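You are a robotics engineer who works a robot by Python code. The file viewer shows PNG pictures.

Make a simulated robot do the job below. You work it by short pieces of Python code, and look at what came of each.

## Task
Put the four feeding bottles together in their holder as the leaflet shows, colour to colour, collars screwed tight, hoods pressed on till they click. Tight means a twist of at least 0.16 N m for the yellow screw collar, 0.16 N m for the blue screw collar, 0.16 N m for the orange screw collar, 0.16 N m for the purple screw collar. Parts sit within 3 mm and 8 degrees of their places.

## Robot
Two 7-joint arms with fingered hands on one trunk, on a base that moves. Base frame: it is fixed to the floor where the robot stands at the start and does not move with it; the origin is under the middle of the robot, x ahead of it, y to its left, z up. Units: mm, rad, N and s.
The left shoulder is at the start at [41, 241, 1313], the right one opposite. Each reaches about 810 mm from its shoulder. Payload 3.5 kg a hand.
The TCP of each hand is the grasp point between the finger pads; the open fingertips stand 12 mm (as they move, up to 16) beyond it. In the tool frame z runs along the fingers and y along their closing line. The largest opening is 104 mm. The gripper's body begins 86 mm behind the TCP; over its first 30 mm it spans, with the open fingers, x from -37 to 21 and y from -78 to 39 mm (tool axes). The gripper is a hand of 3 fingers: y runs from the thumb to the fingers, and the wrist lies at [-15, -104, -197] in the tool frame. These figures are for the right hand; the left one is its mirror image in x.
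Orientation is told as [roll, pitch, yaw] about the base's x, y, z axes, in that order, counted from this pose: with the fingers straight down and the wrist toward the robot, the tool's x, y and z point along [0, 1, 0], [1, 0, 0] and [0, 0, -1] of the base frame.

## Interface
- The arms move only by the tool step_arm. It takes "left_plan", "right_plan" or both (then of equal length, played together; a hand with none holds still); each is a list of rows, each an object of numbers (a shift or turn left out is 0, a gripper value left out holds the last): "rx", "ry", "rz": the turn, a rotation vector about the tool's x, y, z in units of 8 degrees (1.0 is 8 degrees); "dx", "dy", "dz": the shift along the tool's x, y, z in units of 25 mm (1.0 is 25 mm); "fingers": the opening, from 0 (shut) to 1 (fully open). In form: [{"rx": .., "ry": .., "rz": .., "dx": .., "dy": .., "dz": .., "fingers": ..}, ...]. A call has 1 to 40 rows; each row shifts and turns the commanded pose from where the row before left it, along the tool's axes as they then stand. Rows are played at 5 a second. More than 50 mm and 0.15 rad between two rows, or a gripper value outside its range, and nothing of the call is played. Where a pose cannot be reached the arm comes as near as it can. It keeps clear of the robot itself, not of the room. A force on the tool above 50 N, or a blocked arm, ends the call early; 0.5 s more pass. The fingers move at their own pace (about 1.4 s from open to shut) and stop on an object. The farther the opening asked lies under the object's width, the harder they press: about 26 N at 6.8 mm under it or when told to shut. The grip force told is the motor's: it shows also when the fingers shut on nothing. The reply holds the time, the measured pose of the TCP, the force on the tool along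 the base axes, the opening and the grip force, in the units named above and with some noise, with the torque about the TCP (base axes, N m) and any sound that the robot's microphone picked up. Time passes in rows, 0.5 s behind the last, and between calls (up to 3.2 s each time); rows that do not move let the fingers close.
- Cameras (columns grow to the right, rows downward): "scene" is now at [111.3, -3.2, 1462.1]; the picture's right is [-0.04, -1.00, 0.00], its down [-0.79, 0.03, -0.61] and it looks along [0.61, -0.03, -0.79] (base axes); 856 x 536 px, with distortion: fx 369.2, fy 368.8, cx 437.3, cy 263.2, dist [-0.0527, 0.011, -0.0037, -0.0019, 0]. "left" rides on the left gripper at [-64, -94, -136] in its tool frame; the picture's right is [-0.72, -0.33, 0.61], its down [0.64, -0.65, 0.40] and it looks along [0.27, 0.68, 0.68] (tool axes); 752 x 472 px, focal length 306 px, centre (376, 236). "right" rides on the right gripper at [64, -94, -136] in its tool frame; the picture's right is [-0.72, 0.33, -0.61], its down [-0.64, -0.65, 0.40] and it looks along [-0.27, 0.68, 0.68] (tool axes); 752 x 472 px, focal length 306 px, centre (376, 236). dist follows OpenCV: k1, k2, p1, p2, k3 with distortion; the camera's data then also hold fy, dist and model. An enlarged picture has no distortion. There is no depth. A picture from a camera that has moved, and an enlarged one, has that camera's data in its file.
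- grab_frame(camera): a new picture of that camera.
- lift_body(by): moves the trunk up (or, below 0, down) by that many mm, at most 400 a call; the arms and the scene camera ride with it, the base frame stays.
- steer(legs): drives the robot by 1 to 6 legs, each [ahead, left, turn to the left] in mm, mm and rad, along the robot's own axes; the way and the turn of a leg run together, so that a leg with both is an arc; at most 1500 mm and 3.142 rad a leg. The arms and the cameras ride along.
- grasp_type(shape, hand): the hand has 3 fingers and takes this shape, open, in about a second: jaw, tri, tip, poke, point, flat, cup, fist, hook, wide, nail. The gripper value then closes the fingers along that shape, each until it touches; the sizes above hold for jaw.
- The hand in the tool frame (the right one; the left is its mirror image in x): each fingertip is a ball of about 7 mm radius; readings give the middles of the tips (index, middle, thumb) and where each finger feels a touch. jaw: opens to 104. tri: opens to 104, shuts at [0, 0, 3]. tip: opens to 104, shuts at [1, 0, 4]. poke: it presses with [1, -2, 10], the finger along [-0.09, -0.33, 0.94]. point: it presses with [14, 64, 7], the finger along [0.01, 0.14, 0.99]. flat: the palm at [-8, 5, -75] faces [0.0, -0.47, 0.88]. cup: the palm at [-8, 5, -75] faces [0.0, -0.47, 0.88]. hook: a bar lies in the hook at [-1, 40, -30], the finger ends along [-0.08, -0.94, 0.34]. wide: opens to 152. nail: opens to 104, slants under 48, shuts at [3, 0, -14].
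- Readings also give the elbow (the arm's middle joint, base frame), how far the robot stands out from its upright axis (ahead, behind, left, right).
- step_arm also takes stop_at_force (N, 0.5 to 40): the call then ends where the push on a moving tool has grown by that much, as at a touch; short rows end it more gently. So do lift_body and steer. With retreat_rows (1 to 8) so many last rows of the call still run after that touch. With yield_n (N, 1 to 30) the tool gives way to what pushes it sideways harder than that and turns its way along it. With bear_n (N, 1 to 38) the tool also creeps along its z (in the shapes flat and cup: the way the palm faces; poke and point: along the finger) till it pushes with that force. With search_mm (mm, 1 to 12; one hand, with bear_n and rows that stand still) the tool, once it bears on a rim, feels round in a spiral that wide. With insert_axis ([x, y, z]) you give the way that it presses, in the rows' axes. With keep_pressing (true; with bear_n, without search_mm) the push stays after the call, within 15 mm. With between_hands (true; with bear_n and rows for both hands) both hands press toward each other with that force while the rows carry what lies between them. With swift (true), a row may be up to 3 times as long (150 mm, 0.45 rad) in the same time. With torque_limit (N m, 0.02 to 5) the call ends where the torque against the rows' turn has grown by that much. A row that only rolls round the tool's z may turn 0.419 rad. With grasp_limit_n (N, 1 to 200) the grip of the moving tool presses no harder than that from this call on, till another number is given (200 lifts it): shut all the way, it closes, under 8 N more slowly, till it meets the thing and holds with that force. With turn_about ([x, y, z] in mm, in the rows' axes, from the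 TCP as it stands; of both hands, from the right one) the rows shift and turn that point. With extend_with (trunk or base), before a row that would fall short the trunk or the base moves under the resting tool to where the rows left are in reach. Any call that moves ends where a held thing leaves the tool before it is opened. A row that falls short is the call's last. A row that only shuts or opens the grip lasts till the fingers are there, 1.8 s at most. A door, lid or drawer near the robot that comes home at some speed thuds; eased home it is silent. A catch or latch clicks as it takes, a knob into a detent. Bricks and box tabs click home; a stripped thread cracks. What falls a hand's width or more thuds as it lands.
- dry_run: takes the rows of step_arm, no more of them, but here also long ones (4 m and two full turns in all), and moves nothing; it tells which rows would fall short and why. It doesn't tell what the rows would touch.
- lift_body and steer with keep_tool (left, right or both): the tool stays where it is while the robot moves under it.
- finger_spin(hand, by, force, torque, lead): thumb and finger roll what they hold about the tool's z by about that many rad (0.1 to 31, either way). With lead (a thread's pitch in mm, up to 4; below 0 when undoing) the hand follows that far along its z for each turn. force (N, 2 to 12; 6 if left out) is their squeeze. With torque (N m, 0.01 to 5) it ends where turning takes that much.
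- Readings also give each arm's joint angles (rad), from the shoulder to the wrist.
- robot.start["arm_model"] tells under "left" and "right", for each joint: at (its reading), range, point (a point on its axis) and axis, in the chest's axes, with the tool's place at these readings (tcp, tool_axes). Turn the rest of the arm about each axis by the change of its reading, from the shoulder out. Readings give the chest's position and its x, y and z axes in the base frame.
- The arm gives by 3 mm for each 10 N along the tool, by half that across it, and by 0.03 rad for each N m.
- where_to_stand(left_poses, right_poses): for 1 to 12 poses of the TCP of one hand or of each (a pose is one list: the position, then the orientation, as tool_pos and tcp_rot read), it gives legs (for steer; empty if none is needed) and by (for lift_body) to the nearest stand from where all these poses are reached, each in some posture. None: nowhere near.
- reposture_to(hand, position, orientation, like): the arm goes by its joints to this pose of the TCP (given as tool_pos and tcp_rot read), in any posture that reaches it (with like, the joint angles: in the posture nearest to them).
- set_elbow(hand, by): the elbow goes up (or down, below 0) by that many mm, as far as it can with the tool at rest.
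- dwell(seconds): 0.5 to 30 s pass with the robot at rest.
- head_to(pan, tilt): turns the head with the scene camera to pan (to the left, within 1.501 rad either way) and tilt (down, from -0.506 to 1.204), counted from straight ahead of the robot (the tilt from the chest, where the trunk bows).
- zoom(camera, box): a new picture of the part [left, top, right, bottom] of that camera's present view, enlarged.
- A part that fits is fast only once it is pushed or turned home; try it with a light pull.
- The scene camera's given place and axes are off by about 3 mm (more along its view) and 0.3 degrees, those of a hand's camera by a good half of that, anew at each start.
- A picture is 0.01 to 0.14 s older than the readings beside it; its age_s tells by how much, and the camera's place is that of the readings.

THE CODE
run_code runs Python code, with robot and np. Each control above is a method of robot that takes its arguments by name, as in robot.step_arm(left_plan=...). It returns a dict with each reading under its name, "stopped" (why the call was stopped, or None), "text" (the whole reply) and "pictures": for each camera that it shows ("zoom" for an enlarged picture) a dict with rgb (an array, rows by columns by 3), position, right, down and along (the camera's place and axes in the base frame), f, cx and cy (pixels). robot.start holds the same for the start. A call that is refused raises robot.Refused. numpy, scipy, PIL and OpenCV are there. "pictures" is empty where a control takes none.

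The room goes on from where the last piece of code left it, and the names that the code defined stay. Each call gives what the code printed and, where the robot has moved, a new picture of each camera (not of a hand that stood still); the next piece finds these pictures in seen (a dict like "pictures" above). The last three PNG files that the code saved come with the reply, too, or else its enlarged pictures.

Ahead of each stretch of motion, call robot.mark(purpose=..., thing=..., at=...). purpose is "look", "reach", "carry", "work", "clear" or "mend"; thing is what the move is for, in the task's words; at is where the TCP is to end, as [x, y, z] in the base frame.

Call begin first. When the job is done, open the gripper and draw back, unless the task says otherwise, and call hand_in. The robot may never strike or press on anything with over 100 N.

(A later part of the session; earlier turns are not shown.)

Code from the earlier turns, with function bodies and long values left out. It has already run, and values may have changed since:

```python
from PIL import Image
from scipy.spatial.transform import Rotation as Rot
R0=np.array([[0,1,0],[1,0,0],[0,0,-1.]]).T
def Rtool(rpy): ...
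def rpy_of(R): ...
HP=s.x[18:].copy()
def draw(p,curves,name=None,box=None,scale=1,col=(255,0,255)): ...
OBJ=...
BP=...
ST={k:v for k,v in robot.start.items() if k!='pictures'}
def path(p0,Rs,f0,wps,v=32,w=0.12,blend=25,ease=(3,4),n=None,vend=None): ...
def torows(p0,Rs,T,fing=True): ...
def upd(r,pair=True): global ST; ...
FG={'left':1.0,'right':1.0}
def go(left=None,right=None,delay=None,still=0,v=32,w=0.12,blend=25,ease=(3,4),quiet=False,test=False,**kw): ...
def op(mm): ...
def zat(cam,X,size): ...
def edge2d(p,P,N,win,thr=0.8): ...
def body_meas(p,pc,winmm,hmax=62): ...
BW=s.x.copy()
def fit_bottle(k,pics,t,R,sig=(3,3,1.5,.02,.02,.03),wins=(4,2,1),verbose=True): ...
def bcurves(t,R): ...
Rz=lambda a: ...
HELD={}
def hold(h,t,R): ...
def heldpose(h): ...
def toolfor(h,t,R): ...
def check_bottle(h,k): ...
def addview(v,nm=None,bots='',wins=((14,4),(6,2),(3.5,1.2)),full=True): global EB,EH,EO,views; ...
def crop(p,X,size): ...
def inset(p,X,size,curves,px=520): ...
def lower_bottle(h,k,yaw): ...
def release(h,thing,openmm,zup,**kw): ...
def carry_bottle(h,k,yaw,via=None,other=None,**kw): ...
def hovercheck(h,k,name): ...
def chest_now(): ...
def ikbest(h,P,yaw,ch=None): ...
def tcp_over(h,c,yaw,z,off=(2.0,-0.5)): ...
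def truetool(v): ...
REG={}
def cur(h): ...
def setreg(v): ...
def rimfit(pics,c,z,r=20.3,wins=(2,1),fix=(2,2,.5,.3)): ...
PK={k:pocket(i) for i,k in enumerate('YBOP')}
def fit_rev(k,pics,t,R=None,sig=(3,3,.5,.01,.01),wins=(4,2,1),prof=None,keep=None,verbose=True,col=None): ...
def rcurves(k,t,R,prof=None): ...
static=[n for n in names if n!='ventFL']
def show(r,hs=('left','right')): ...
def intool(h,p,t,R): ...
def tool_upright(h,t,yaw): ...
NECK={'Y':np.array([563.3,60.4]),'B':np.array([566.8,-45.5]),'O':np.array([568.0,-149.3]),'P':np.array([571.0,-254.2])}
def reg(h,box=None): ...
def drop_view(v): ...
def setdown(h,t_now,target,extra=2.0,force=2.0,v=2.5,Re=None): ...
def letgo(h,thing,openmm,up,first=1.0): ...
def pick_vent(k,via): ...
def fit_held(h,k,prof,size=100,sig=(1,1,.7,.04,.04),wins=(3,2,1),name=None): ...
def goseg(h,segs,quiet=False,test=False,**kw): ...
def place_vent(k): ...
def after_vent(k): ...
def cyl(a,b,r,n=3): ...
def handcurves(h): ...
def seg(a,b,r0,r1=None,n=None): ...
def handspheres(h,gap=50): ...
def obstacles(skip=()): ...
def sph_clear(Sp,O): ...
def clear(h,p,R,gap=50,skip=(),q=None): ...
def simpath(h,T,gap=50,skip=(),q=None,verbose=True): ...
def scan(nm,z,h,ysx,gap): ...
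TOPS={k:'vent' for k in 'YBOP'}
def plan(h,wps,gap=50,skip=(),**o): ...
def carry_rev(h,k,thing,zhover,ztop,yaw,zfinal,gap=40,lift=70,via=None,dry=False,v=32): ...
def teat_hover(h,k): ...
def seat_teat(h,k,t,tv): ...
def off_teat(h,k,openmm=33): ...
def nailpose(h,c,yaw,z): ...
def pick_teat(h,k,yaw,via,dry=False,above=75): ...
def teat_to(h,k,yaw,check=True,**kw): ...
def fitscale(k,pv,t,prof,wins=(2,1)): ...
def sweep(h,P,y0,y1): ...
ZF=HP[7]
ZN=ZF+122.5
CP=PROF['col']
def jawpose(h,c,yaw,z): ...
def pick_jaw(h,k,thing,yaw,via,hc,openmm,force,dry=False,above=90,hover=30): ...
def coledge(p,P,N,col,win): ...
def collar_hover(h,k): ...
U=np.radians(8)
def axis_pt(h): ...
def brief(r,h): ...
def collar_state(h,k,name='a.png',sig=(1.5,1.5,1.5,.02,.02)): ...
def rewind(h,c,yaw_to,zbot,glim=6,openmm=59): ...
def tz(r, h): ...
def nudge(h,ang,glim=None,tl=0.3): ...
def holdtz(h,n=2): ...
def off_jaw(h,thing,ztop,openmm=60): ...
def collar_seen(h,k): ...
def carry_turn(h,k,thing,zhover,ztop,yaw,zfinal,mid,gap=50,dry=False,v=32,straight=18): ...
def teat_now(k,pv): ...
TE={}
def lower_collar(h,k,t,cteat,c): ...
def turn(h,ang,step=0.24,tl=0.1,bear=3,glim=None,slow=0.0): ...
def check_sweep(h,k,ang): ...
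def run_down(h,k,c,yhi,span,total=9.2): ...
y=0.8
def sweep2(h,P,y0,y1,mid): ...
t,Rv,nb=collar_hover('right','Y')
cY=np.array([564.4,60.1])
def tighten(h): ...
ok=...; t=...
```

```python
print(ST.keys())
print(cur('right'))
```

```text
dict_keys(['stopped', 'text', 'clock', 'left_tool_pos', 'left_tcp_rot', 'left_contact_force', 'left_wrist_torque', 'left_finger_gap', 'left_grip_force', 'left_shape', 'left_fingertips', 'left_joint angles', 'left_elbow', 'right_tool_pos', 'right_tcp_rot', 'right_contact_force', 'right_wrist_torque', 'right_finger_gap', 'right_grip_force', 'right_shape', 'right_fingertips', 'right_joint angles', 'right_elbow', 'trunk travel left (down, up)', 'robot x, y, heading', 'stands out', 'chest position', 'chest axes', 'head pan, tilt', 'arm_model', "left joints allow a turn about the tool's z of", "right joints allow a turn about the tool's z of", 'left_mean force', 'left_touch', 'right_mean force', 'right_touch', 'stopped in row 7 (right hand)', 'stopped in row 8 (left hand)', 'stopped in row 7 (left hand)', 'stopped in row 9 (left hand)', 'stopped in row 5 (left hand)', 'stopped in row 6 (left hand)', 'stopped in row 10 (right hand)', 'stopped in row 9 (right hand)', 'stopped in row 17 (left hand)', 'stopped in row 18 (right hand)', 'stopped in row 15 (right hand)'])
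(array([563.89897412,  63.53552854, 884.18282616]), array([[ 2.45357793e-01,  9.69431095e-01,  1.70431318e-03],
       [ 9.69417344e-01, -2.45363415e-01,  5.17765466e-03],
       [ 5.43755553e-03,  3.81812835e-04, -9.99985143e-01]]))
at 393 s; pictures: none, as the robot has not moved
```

```python
print({k:ST[k] for k in ST if k.startswith('right')})
s=zat('scene',[564,20,850],260)
a=zat('right',[564,60,850],220)
b=robot.grab_frame(camera='left')['pictures']['left']
Image.fromarray(s['rgb']).save('a.png');Image.fromarray(a['rgb']).save('b.png');Image.fromarray(b['rgb']).save('c.png')
```

```text
{'right_tool_pos': [564.5, 64.2, 883.6], 'right_tcp_rot': [0.005, -0.001, -0.247], 'right_contact_force': [3.3, 2.3, 3.7], 'right_wrist_torque': [-0.06, -0.12, 0.05], 'right_finger_gap': 26.7, 'right_grip_force': 16.2, 'right_shape': 'jaw', 'right_fingertips': [[6.3, 11.4, 2.0], [-11.0, 25.4, 3.7], [-0.7, -20.1, 2.9]], 'right_joint angles': [1.1, -0.332, -1.534, 1.419, 0.346, -1.895, 1.801], 'right_elbow': [470.6, -204.0, 1059.8], "right joints allow a turn about the tool's z of": [0.175, -2.967], 'right_mean force': [0.19, 0.82, 0.94], 'right_touch': [[0.2, 10.3, 3.5], [-11.8, 21.6, 4.0], [-3.9, -16.8, 3.3]]}
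at 393 s; pictures: a.png, b.png, c.png
```

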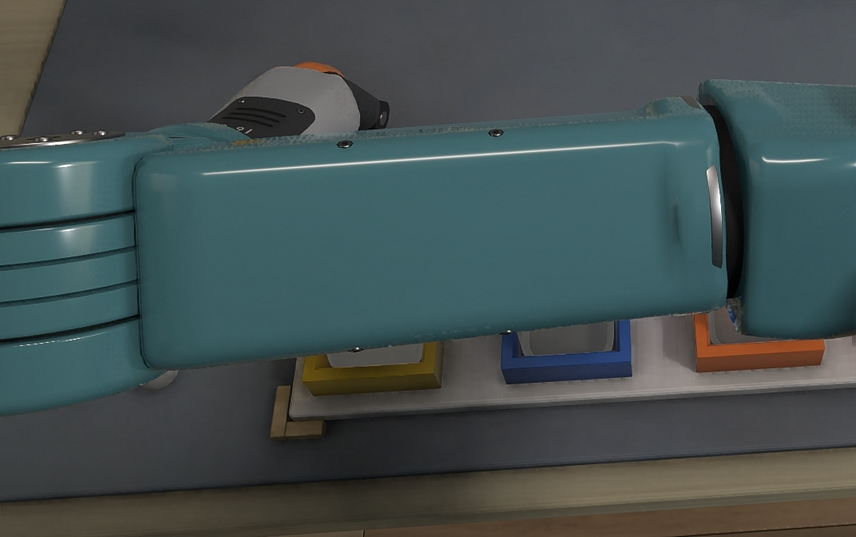

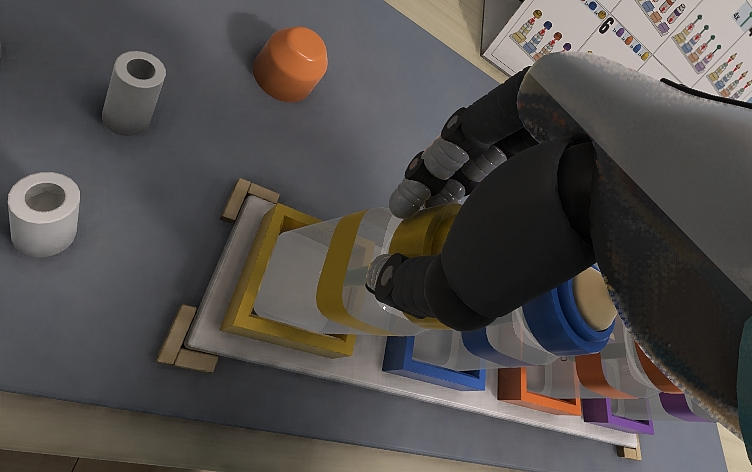

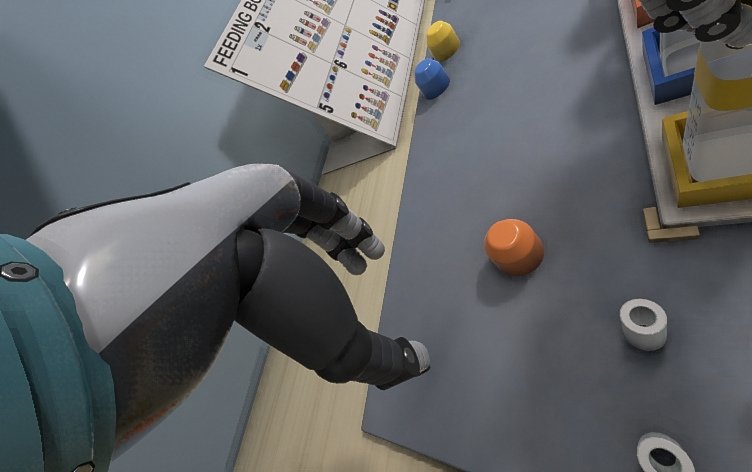

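```python
print(PK, HP, NECK, BP)
print(CP)
pv=reg('right'); pl=reg('left')
p,R=cur('right'); cc=p+R@[-20,-0.8,3.5]; print('collar by touch',cc.round(1))
ax=cc-np.r_[PK['Y'][:2],ZF]; ax/=np.linalg.norm(ax); Rt0=Rot.from_rotvec(np.cross([0,0,1],ax)).as_matrix()
tb,Rb=fit_bottle('Y',[pv,pl],np.r_[PK['Y'][:2],ZF+2],Rt0@Rz(HP[2]),sig=(3,3,3,.05,.05,.08),wins=(5,3,2,1))
print(tb.round(1),Rot.from_matrix(Rb).as_euler('xyz').round(3),(tb+Rb@[0,0,122.5]).round(1))
z1=zat('left',[564,60,800],130); z2=zat('right',[564,60,790],110)
Image.fromarray(z1['rgb']).save('a.png');Image.fromarray(z2['rgb']).save('b.png')
```

```text
{'Y': array([564.29843809,  60.27237903]), 'B': array([566.51621161, -44.69084555]), 'O': array([ 568.73398513, -149.65407013]), 'P': array([ 570.95175866, -254.61729472])} [5.65062816e+02 5.99512222e+01 2.10290720e-02 1.04970327e+02
 3.47398395e+01 2.70523786e+01 7.83832453e+02 7.60246093e+02] {'Y': array([564.16591951,  60.07775952]), 'B': array([567.23086876, -45.51646671]), 'O': array([ 568.20241836, -149.4385965 ]), 'P': array([ 571.41096686, -254.57657904])} [26.05554961 12.15796106 65.79235368 85.65561985]
[[25.16405015  0.        ]
 [25.16405015 19.40875815]
 [20.71041041 19.45875815]
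 [20.71041041 24.21291653]
 [19.51041041 25.71291653]]
r88 [ 0.83 -0.16 -0.5   0.03  0.01 -0.02] 73 ['hoodO'] 0.09
l89 [-1.   -0.84 -0.17 -0.01 -0.06 -0.03] 31 ['hoodO', 'hoodB', 'hoodY'] 0.13
collar by touch [558.2  44.4 880.6]
Y d [ 1.676e+00  6.130e-01  3.766e+00  2.700e-02 -2.600e-02 -1.000e-03] n [(36, 63), (28, 22)] med 0.18 sd [0.218 0.202 0.321 0.003 0.003 0.008]
[566.   60.9 766. ] [ 0.157 -0.079  0.015] [556.7  41.6 886.6]
at 393 s; pictures: a.png, b.png
```

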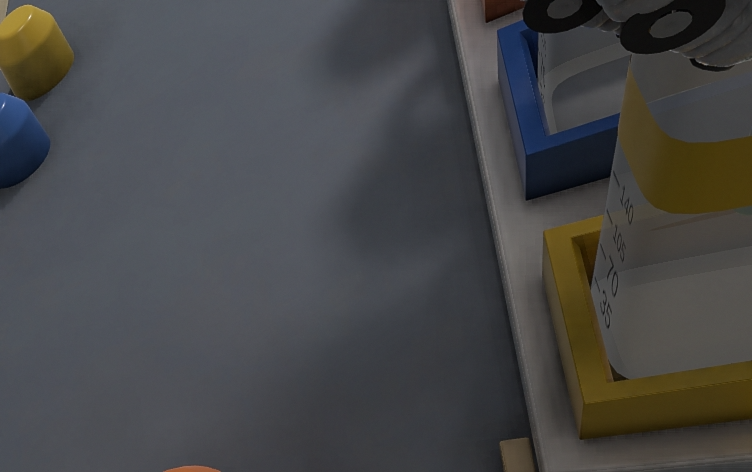

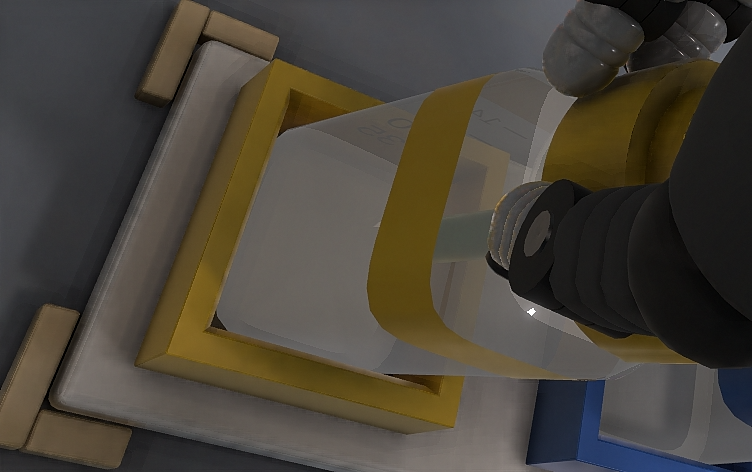

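```python
p,R=cur('right')
robot.mark(purpose='mend',thing='yellow bottle',at=[float(round(x)) for x in p])
rows=[{'fingers':op(x)} for x in (31,35.5,40,44.5,49,54,61)]
r=robot.step_arm(right_plan=rows); upd(r); FG['right']=op(61); REG.pop('right',None); print(r['text'])
pv=reg('right'); pl=reg('left')
tb,Rb=fit_bottle('Y',[pv,pl],np.r_[PK['Y'][:2],ZF],Rz(HP[2]),sig=(3,3,3,.05,.05,.08),wins=(5,3,2,1))
print(tb.round(1),Rot.from_matrix(Rb).as_euler('xyz').round(3),(tb+Rb@[0,0,122.5]).round(1))
t,Rv=fit_rev('colY',[pv],tb+Rb@[0,0,109.5],Rb,sig=(2,2,1.5,.03,.03),wins=(3,2,1)); print(t.round(1),t[2]-ZN,Rv[:2,2].round(3))
z=zat('right',t+[0,0,10],110)
draw(z,rcurves('colY',t,Rv,CP)+bcurves(tb,Rb),'a.png');
```

```text
clock: 396.8
left_tool_pos: [738.4, 212.1, 915.6]
left_tcp_rot: [-0.001, -0.002, -0.898]
left_contact_force: [-0.5, 0.1, 0.9]
left_mean force: [-0.08, 0.08, 0.0]
left_wrist_torque: [-0.01, 0.03, 0.01]
left_finger_gap: 59.1
left_grip_force: 0.0
left_shape: jaw
left_fingertips: [[-6.2, 35.5, 4.1], [10.9, 36.5, 3.8], [0.0, -36.8, 2.6]]
left_joint angles: [1.431, 0.991, -1.518, 1.401, 1.847, -0.831, -0.665]
left_elbow: [425.3, 388.0, 1165.7]
right_tool_pos: [564.6, 64.7, 884.1]
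right_tcp_rot: [0.006, -0.007, -0.245]
right_contact_force: [0.5, -0.9, -0.9]
right_mean force: [0.19, 0.5, 0.09]
right_wrist_torque: [0.04, -0.03, -0.03]
right_finger_gap: 58.7
right_grip_force: 0.1
right_shape: jaw
right_fingertips: [[5.9, 36.2, 4.0], [-10.5, 36.3, 4.5], [-0.5, -37.9, 2.7]]
right_joint angles: [1.1, -0.335, -1.536, 1.417, 0.344, -1.897, 1.801]
right_elbow: [469.6, -203.4, 1065.4]
right joints allow a turn about the tool's z of: [0.175, -2.793]
trunk travel left (down, up): [-310.0, 444.0]
robot x, y, heading: [179.5, -87.3, -0.001]
stands out: [619.0, 240.0, 539.0, 308.0]
chest position: [221.1, -89.9, 1217.2]
chest axes: [[0.9929, 0.0, -0.119], [0.0, 1.0, 0.0], [0.119, 0.0, 0.9929]]
head pan, tilt: [-0.044, 0.915]
r90 [0.45 0.07 0.3  0.   0.03 0.03] 63 ['hoodO'] 0.08
l91 [-1.01 -0.9  -0.14 -0.   -0.06 -0.03] 24 ['hoodO', 'hoodB', 'hoodY'] 0.12
Y d [-1.279e+00  2.593e+00  1.171e+00  1.000e-03 -1.400e-02 -8.100e-02] n [(5, 45), (0, 18)] med 0.24 sd [0.192 0.409 0.965 0.012 0.005 0.015]
[563.   62.9 761.4] [ 0.001 -0.013 -0.059] [561.4  62.8 883.9]
colY d [ 0.387  0.586  0.138 -0.002  0.   ] n [5] med 0.05 sd [1.157 0.743 1.152 0.03  0.03 ]
[561.9  63.4 871. ] -11.701403398672596 [-0.013  0.002]
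at 397 s; pictures: scene, right, a.png
```

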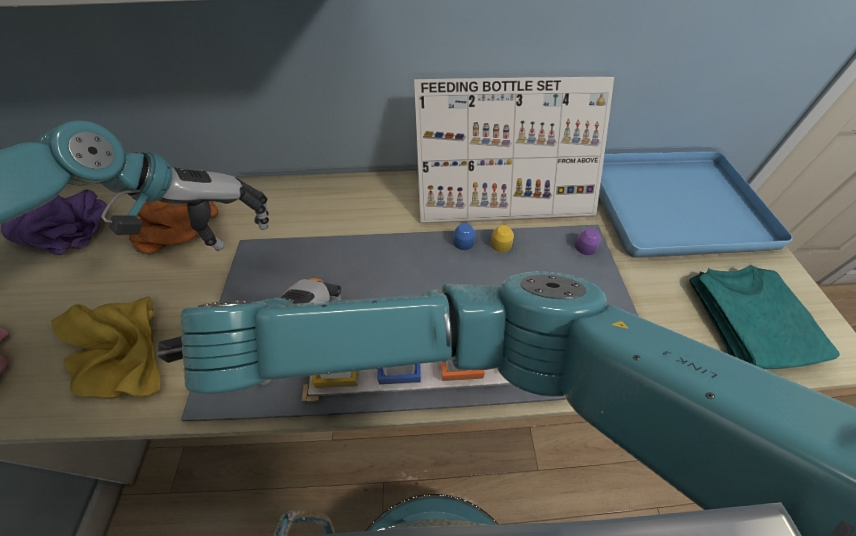

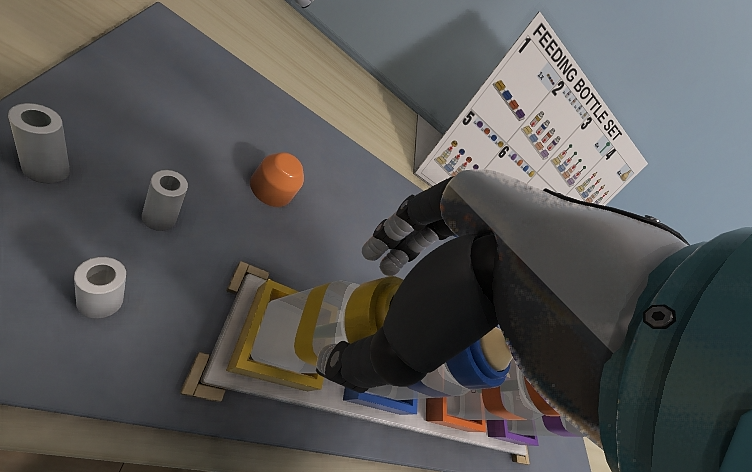

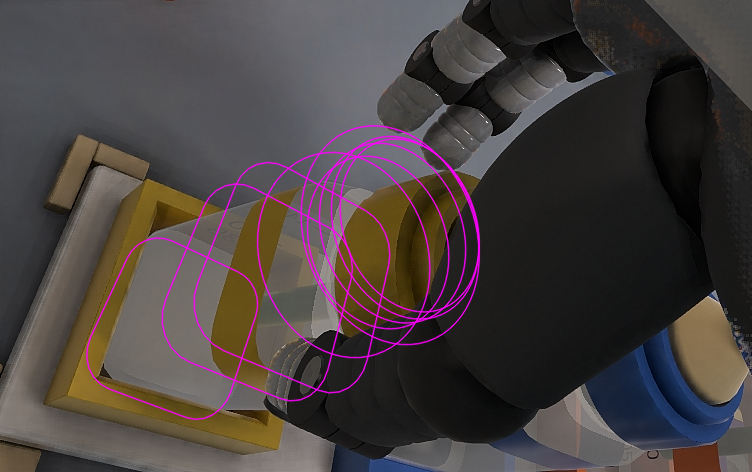

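```python
Rt0=Rot.from_euler('xyz',[.157,-.079,.015]).as_matrix()
zr=zat('right',[562,50,825],190); zl=zat('left',[562,50,815],160)
tb,Rb=fit_bottle('Y',[zr,zl],np.array([566,60.9,766]),Rt0,sig=(3,3,3,.05,.05,.08),wins=(5,3,2,1))
print(tb.round(1),Rot.from_matrix(Rb).as_euler('xyz').round(3),(tb+Rb@[0,0,122.5]).round(1))
t,Rv=fit_rev('colY',[zr],tb+Rb@[0,0,109.5],Rb,sig=(2,2,1.5,.03,.03),wins=(3,2,1)); print(t.round(1),t[2]-ZN,Rv[:2,2].round(3), Rb.T@(t-tb))
draw(zr,rcurves('colY',t,Rv,CP)+bcurves(tb,Rb),'a.png');draw(zl,rcurves('colY',t,Rv,CP)+bcurves(tb,Rb),'b.png');
print(BW)
s=zat('scene',[564,55,780],110); Image.fromarray(s['rgb']).save('c.png')
```

```text
Y d [-1.697  0.481  0.413 -0.021  0.022 -0.017] n [(33, 28), (27, 26)] med 0.17 sd [0.197 0.258 0.468 0.004 0.003 0.009]
[564.3  61.4 766.4] [ 0.136 -0.057 -0.001] [557.4  44.8 887.6]
colY d [-0.151 -0.629 -0.193  0.013 -0.015] n [48] med 0.12 sd [0.757 0.741 1.153 0.023 0.021]
[558.   45.9 874.5] -8.214427184234637 [-0.071 -0.148] [ -0.16105708  -0.64876216 109.40302105]
[25.79924944 11.69838437  3.27228917]
at 397 s; pictures: a.png, b.png, c.png
```

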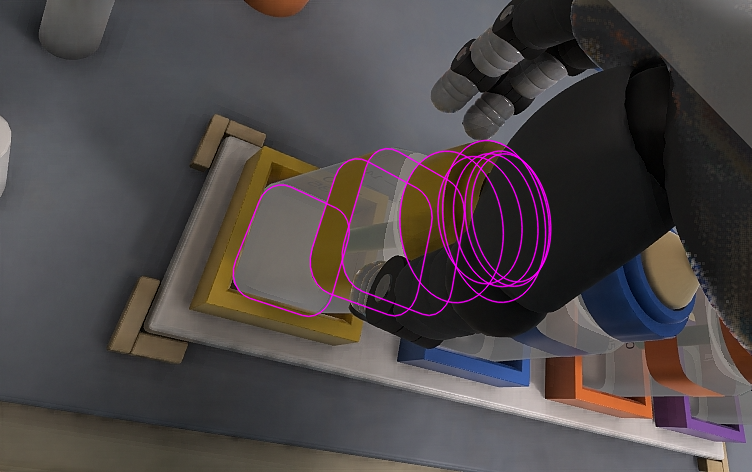

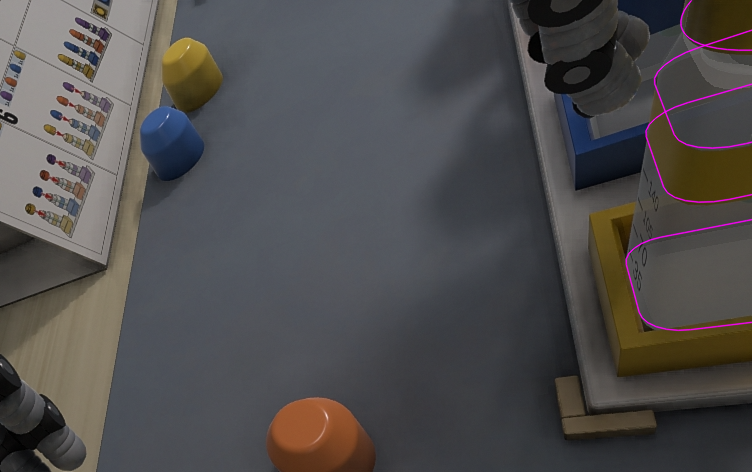

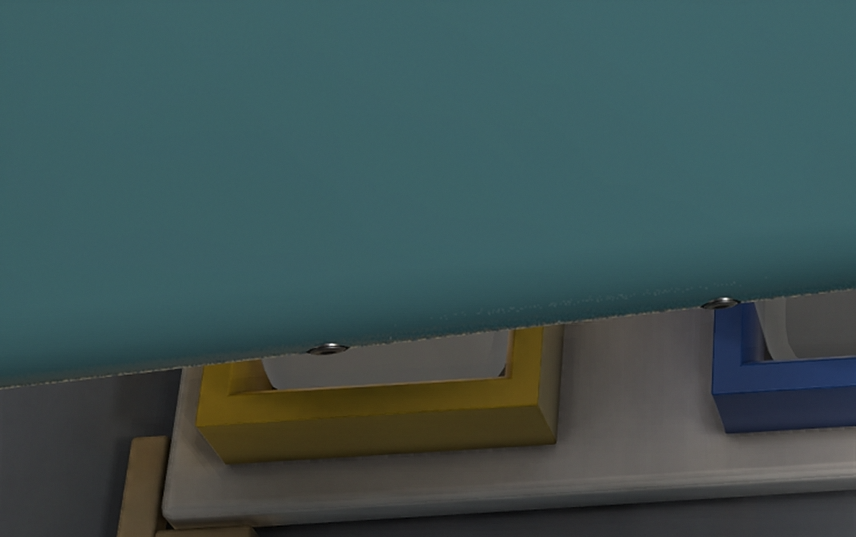

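```python
h='right'; cL=(t+Rv@[0,0,11])*0.5+(tb+Rb@[0,0,120.5])*0.5; print(cL.round(1))
off=np.array([-1.5,-0.6,0])
p,R=cur(h); y0=rpy_of(R)[2]
def cpose(c,yaw,z): 
    Rr=Rtool([0,0,yaw]); return np.r_[c[:2],z]-Rr@off,Rr
T=[(p*0.6+0.4*cpose(cL,y0,887)[0],Rtool([0,0,y0]),op(66)),(*cpose(cL,y0+.05,887),op(66))]+[(*cpose(cL,y,887),op(66)) for y in (0.05,0.36,0.7,1.0,1.2)]
# pure-roll rows may turn 0.419; rows with shift only 0.15
_=simpath(h,T,68,('Y',))
rows=torows(p,R,T[:2],True)
ang=1.2-(y0+.05); w=np.array([.5,1,1,1,.5]); rows+=[{'rz':float(-x/U)} for x in w/w.sum()*ang]
print(robot.dry_run(right_plan=rows)['text'].split('\n')[0])
if min(v[0] for v in _[1].values())>8:
    robot.mark(purpose='mend',thing='yellow bottle',at=T[-1][0].round().tolist())
    r=robot.step_arm(right_plan=rows,turn_about=[float(off[0]),float(off[1]),0.]); upd(r); FG[h]=op(66); REG.pop(h,None); brief(r,h); print(T[-1][0].round(1))
    pv=reg(h)
    zr=zat('right',[560,50,835],190)
    tb,Rb=fit_bottle('Y',[zr],tb,Rb,sig=(2,2,2,.03,.03,.05),wins=(4,2,1))
    print(tb.round(1),Rot.from_matrix(Rb).as_euler('xyz').round(3),(tb+Rb@[0,0,122.5]).round(1))
    t,Rv=fit_rev('colY',[zr],tb+Rb@[0,0,109.5],Rb,sig=(2,2,1.5,.03,.03),wins=(3,2,1)); print(t.round(1),t[2]-ZN,Rv[:2,2].round(3), Rb.T@(t-tb))
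    draw(zr,rcurves('colY',t,Rv,CP)+bcurves(tb,Rb),'a.png');
```

```text
[557.3  44.7 885.5]
right ik err 0.3 elbow [ 526. -335. 1114.] q [ 1.36  0.11 -1.66  1.73  0.89 -0.93  0.57] {'wrist': (115, 'B'), 'cuff': (76, 'B'), 'cam': (101, 'B'), 'palm': (61, 'B'), 'thumb': (13, 'B'), 'fing': (42, 'B'), 'fore': (106, 'P')}
every row is in reach
t 398.6 pos [556.7, 43.3, 884.2] rot [0.005, 0.001, 1.196] F [-0.7, 0.3, -0.4] T [0.03, 0.0, 0.0] gap 64.2 grip 0.0 | None 
[556.2  45.8 887. ]
r92 [-0.6  -0.19  0.94  0.01 -0.01  0.03] 49 [] 0.11
Y d [ 0.877 -0.157  0.403  0.019 -0.011  0.007] n [(30, 40)] med 0.11 sd [0.422 0.354 1.468 0.004 0.007 0.01 ]
[565.2  61.2 766.8] [ 0.155 -0.068  0.005] [557.1  42.3 887.6]
colY d [ 0.431  0.152 -0.393 -0.     0.006] n [65] med 0.06 sd [0.458 0.509 0.656 0.019 0.021]
[558.3  44.4 874.4] -8.385721937893663 [-0.061 -0.154] [4.03856755e-01 8.32247190e-02 1.09060190e+02]
at 399 s; pictures: scene, right, a.png
```

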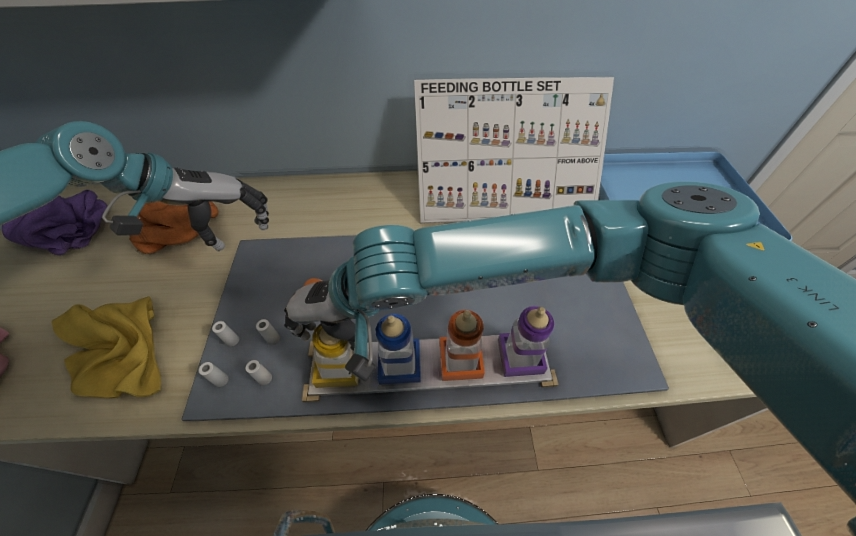

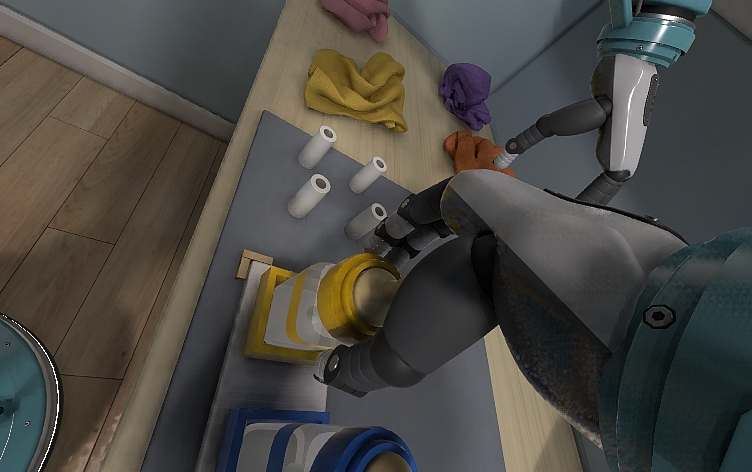

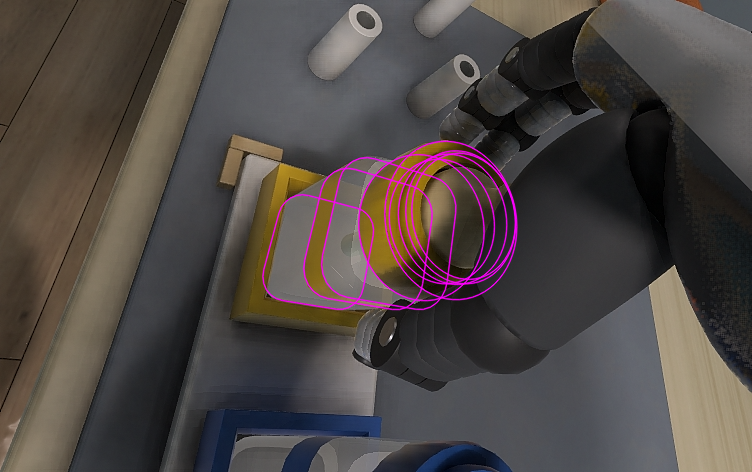

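```python
pe,Re=cpose(PK['Y']+np.array([0.36,0.93])*1.5,1.2,884.5)
robot.mark(purpose='mend',thing='yellow bottle',at=pe.round().tolist())
r=go(right=[(pe,Re,op(58))],v=3,ease=(1,1),stop_at_force=5); REG.pop(h,None)
pv=reg(h)
zr=zat('right',[562,58,835],190)
for t0,R0b in ((np.r_[PK['Y'],ZF],Rz(HP[2])),(tb,Rb)):
    tb2,Rb2=fit_bottle('Y',[zr],t0,R0b,sig=(2,2,2,.04,.04,.05),wins=(5,3,2,1))
    print(tb2.round(1),Rot.from_matrix(Rb2).as_euler('xyz').round(3),(tb2+Rb2@[0,0,122.5]).round(1))
t,Rv=fit_rev('colY',[zr],np.r_[PK['Y'],ZN-13],sig=(2,2,1.5,.03,.03),wins=(4,2,1)); print(t.round(1),t[2]-ZN,Rv[:2,2].round(3))
draw(zr,rcurves('colY',t,Rv,CP)+bcurves(np.r_[PK['Y'],ZF],Rz(HP[2])),'a.png');
```

```text
t 400.5 stopped: None 
  right tool_pos: [563.4, 63.5, 884.8]; tcp_rot: [0.008, 0.0, 1.201]; contact_force: [0.3, 0.4, 0.4]; wrist_torque: [0.01, -0.02, 0.01]; finger_gap: 58.2; grip_force: 0.1; fingertips: [[5.6, 37.9, 4.3], [-11.2, 36.2, 3.7], [-0.5, -38.4, 2.8]]; joint angles: [1.365, 0.047, -1.67, 1.637, 0.927, -0.902, 0.543]; elbow: [526.9, -316.1, 1119.4]
r93 [-0.11  1.2   0.21 -0.05 -0.   -0.01] 40 [] 0.16
Y d [-0.016 -0.005  1.461  0.006 -0.004 -0.005] n [(37, 50)] med 0.09 sd [0.336 0.217 1.22  0.004 0.005 0.009]
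[564.3  60.3 761.7] [ 0.006 -0.004  0.016] [563.8  59.5 884.2]
Y d [ 0.567  1.192  1.219 -0.053  0.017  0.028] n [(20, 33)] med 0.17 sd [0.457 0.575 1.68  0.013 0.004 0.015]
[565.7  62.4 768. ] [ 0.102 -0.049  0.036] [560.2  49.7 889.7]
colY d [ 0.479  0.021 -0.278 -0.007  0.009] n [60] med 0.09 sd [0.537 0.593 0.873 0.019 0.022]
[564.8  60.3 869.5] -13.278488113273852 [0.009 0.007]
at 401 s; pictures: scene, right, a.png
```

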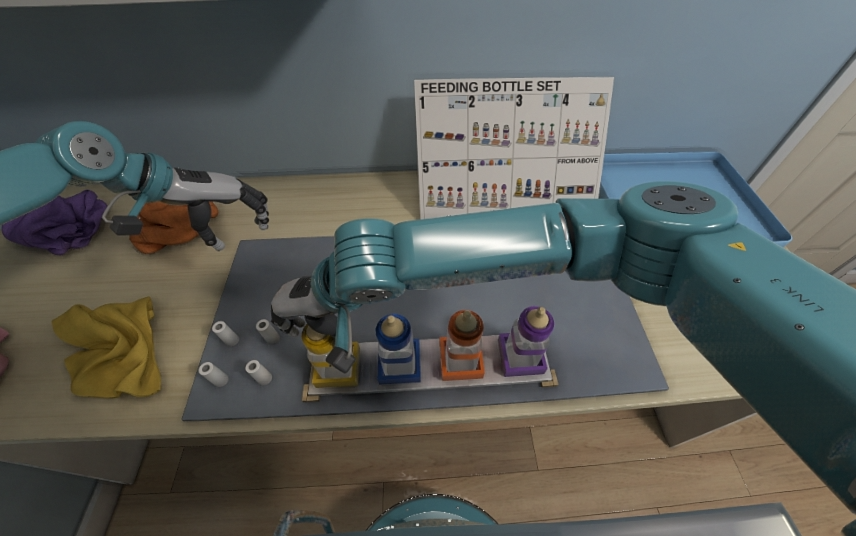

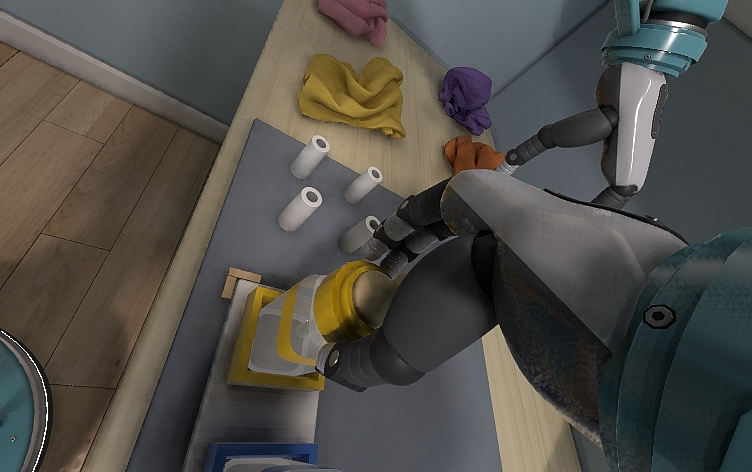

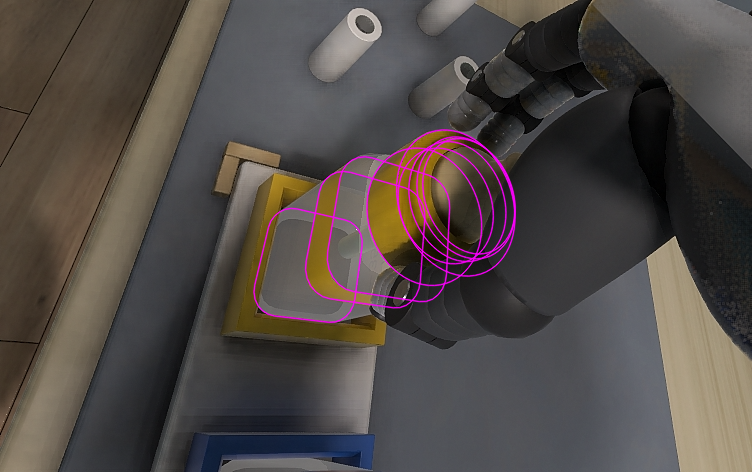

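```python
cY=np.array([564.5,60.2]); off=np.array([-1.0,-0.4,0])
pe,Re=cpose(cY,1.2,884.0)
robot.mark(purpose='work',thing='yellow screw collar',at=pe.round().tolist())
p,R=cur(h)
rows=torows(p,R,[(pe,Re,0)],False)+[{'rz':0.},{'fingers':0.}]
r=robot.step_arm(right_plan=rows,grasp_limit_n=6); upd(r); FG[h]=0.; REG.pop(h,None); brief(r,h); print(pe.round(1),r['right_touch'],r['right_fingertips'])
HELD[h]=(np.array([-1.0,-0.4,14.3]),R0.T)
collar_state(h,'Y');
```

```text
t 402.1 pos [563.7, 63.4, 885.8] rot [-0.006, 0.005, 1.202] F [0.3, -0.2, -0.7] T [-0.03, -0.02, 0.05] gap 46.1 grip 6.2 | None 
[563.7  60.9 884. ] [[3.0, 24.1, 3.2], [-11.0, 22.8, 4.2], [-0.3, -24.6, 2.9]] [[6.3, 29.2, 3.1], [-11.4, 29.0, 4.0], [0.4, -31.2, 3.3]]
colY d [ 1.073 -0.007 -0.317  0.     0.009] n [58] med 0.05 sd [0.448 0.51  0.739 0.015 0.017]
in tool [-2.   -0.02 14.62] tilt [0.007 0.006]
r94 [ 0.8  -0.2   0.45  0.    0.03 -0.01] 44 [] 0.22
neck [565.3  61.2 882.8] bottle [-0.002  0.003  0.014] collar [565.3  61.5 870.1] depth -12.6 tilt [0.006 0.006]
at 402 s; pictures: scene, right, a.png
```

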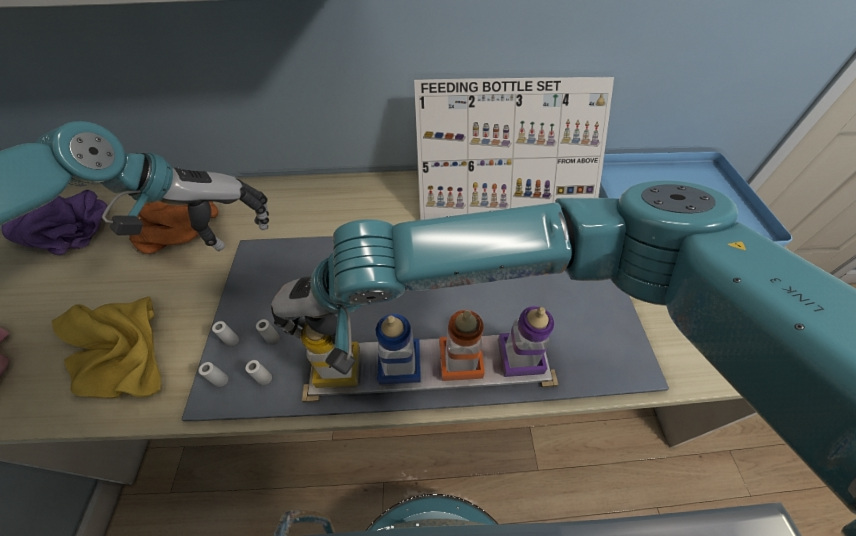

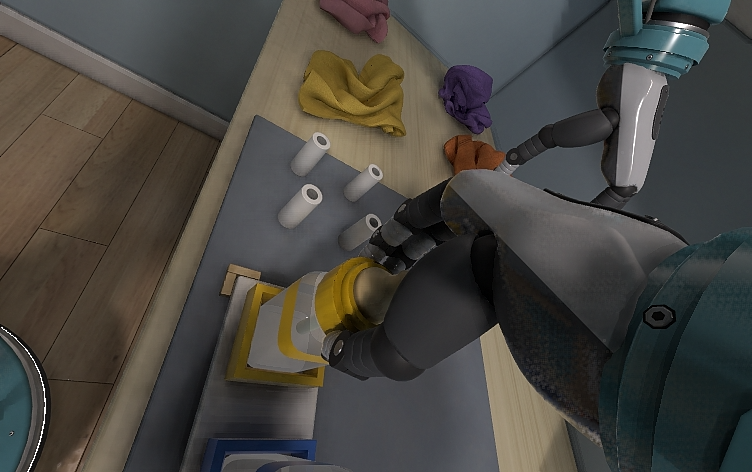

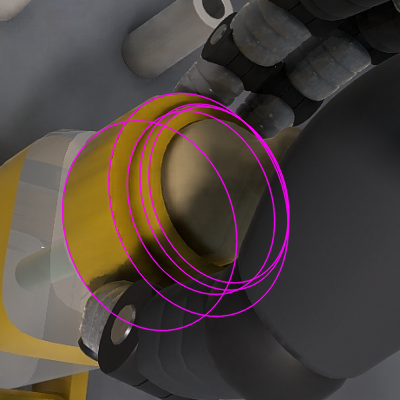

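```python
def okgrip(r,h):
    f=np.array(r[h+'_fingertips']); print('   tz',round(tz(r,h),3),'tips y',f[:,1]); return r[h+'_finger_gap']>39.5 and abs(f[0,1]-f[1,1])<3.2
r=robot.step_arm(right_plan=[{'fingers':0.,'dy':-1.3/25}],grasp_limit_n=16); upd(r); brief(r,h); ok=okgrip(r,h)
if ok:
    r=robot.step_arm(right_plan=[{'rz':float(0.03/U)}]*4,turn_about=axis_pt(h),torque_limit=0.3); upd(r); REG.pop(h,None); brief(r,h); ok=okgrip(r,h); T=tz(r,h)
    for i in range(5):
        if not ok: break
        if T>0.19:
            Tm=holdtz(h,2)
            if Tm>0.205: print('TIGHT'); break
        r=nudge(h,0.04 if T<0.14 else 0.03); T=tz(r,h); brief(r,h); ok=okgrip(r,h)
        if r['stopped']: break
collar_state(h,'Y');
```

```text
t 402.9 pos [563.9, 60.8, 885.4] rot [-0.006, 0.003, 1.202] F [-0.3, 1.0, 0.6] T [0.03, -0.01, 0.04] gap 42.0 grip 16.2 | None 
   tz 0.038 tips y [ 27.8  27.5 -29.3]
t 404.0 pos [563.6, 61.1, 885.4] rot [-0.004, 0.001, 1.089] F [-1.2, 0.9, 0.3] T [0.02, -0.03, 0.19] gap 41.3 grip 15.8 | None 
   tz 0.19 tips y [ 26.7  29.8 -29.9]
t 404.8 pos [563.8, 60.8, 885.5] rot [-0.005, -0.001, 1.057] F [0.7, 0.3, 0.2] T [-0.05, 0.02, 0.04] gap 40.7 grip 16.1 | None 
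   tz 0.039 tips y [ 26.7  27.4 -30.4]
t 405.5 pos [564.1, 60.7, 885.4] rot [-0.004, 0.002, 1.014] F [0.9, -0.7, -0.4] T [-0.03, 0.01, 0.02] gap 40.8 grip 16.1 | None 
   tz 0.02 tips y [ 26.7  27.4 -30.3]
t 406.1 pos [563.9, 60.8, 885.4] rot [-0.006, 0.002, 0.977] F [-0.2, 1.2, -0.6] T [0.04, 0.01, 0.11] gap 40.7 grip 15.8 | None 
   tz 0.108 tips y [ 26.7  28.9 -29.4]
t 406.8 pos [563.5, 61.1, 885.4] rot [-0.003, -0.001, 0.934] F [0.1, -0.4, 0.4] T [0.04, 0.0, 0.19] gap 40.7 grip 16.1 | None 
   tz 0.191 tips y [ 26.7  28.9 -29.9]
held torque [0.139, 0.19]
t 408.5 pos [563.5, 61.3, 885.4] rot [-0.003, 0.0, 0.911] F [-0.5, 0.7, 0.0] T [0.04, 0.0, 0.27] gap 40.7 grip 16.0 | None 
   tz 0.27 tips y [ 26.7  28.9 -29.9]
colY d [ 0.618 -0.968 -0.197  0.007  0.004] n [60] med 0.06 sd [0.562 0.372 0.74  0.014 0.016]
in tool [-3.08 -0.41 14.82] tilt [ 0.01  -0.009]
r95 [-1.   -0.09  0.22  0.01 -0.04  0.03] 38 [] 0.13
neck [565.5  59.5 882.8] bottle [ 0.003  0.008 -0.016] collar [564.8  59.2 871. ] depth -11.7 tilt [ 0.011 -0.009]
at 409 s; pictures: scene, right, a.png
```

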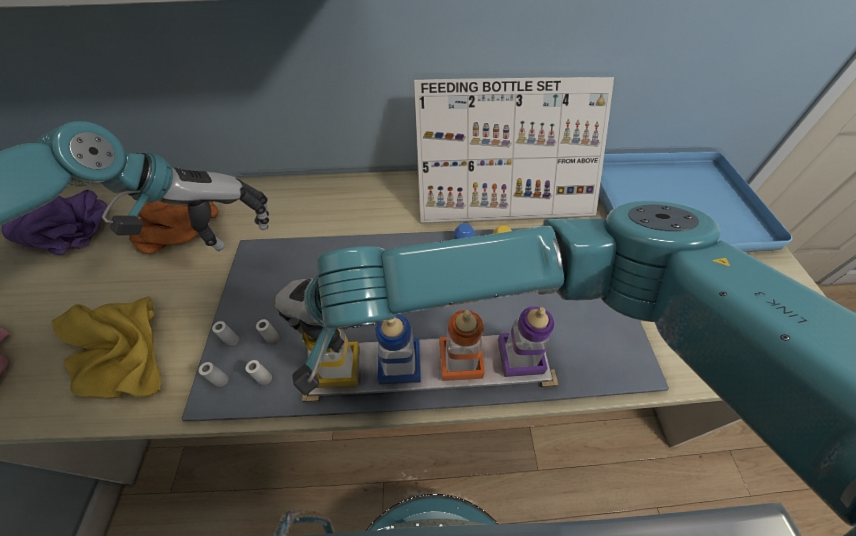

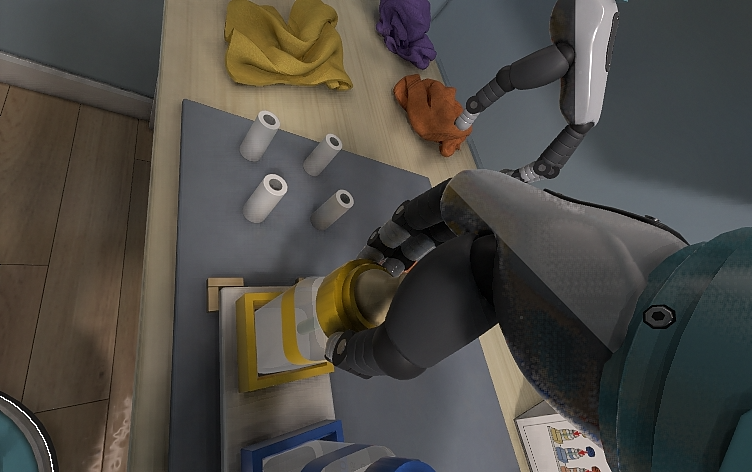

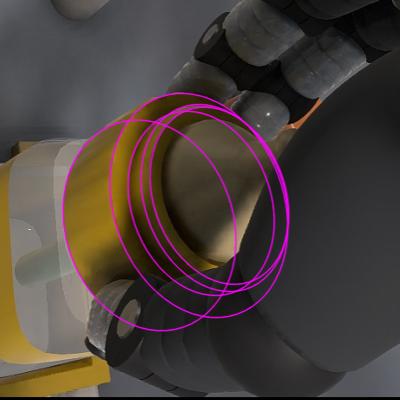

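```python
holdtz(h,3); brief(ST,h); okgrip(ST,h)
```

```text
held torque [0.28, 0.349, 0.35]
t 410.0 pos [563.6, 61.2, 885.4] rot [-0.005, 0.001, 0.916] F [0.3, 0.4, 0.8] T [0.02, -0.03, 0.35] gap 41.2 grip 16.2 | None 
   tz 0.35 tips y [ 26.5  28.9 -29.9]
at 410 s; pictures: scene
```

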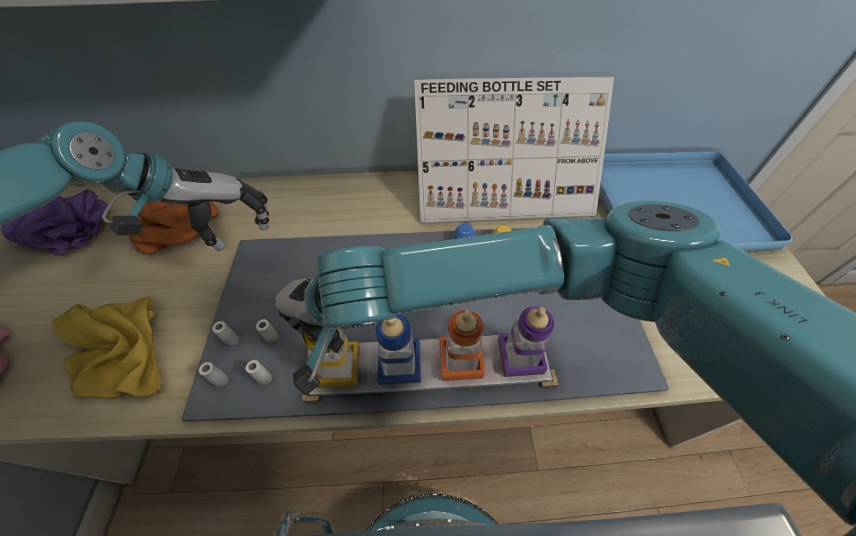

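```python
r=off_jaw('right','yellow screw collar',ZN+70,openmm=60); TOPS['Y']='col'
pv=reg('right')
zr=zat('right',[564,60,830],190)
tb,Rb=fit_bottle('Y',[zr],np.r_[PK['Y'],ZF],Rz(HP[2]),sig=(2,2,1,.02,.02,.05),wins=(4,2,1))
print(tb.round(1),Rot.from_matrix(Rb).as_euler('xyz').round(3),(tb+Rb@[0,0,122.5]).round(1))
t,Rv=fit_rev('colY',[zr],np.r_[PK['Y'],ZN-13],sig=(2,2,1.5,.03,.03),wins=(4,2,1)); print(t.round(1),t[2]-ZN,Rv[:2,2].round(3))
draw(zr,rcurves('colY',t,Rv,CP)+bcurves(tb,Rb),'a.png');
s=zat('scene',[920,-230,850],300); Image.fromarray(s['rgb']).save('b.png')
print({k:OBJ[k] for k in static})
```

```text
t 412.3 pos [562.7, 62.6, 952.4] rot [-0.003, 0.0, 0.904] F [-0.3, -0.6, 0.6] T [-0.02, -0.02, -0.04] gap 58.8 grip 0.1 | None 
r96 [ 0.16 -0.07  0.08 -0.   -0.02 -0.  ] 43 ['hoodO'] 0.09
Y d [ 0.548 -0.384  0.273  0.001 -0.001 -0.039] n [(30, 46)] med 0.12 sd [0.373 0.148 0.916 0.004 0.005 0.009]
[564.8  59.9 760.5] [ 0.001 -0.001 -0.018] [564.8  59.8 883. ]
colY d [ 0.877 -0.545 -0.054 -0.003 -0.001] n [94] med 0.07 sd [0.36  0.184 0.501 0.016 0.022]
[565.2  59.7 869.7] -13.05443565850942 [-0.001  0.003]
{'hoodO': array([716.1301422 , 119.79659038]), 'hoodB': array([ 848.96115464, -180.3255062 ]), 'hoodY': array([ 839.98724533, -262.28781508]), 'hoodP': array([ 824.39773717, -449.44813183])}
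at 412 s; pictures: scene, right, a.png, b.png
```

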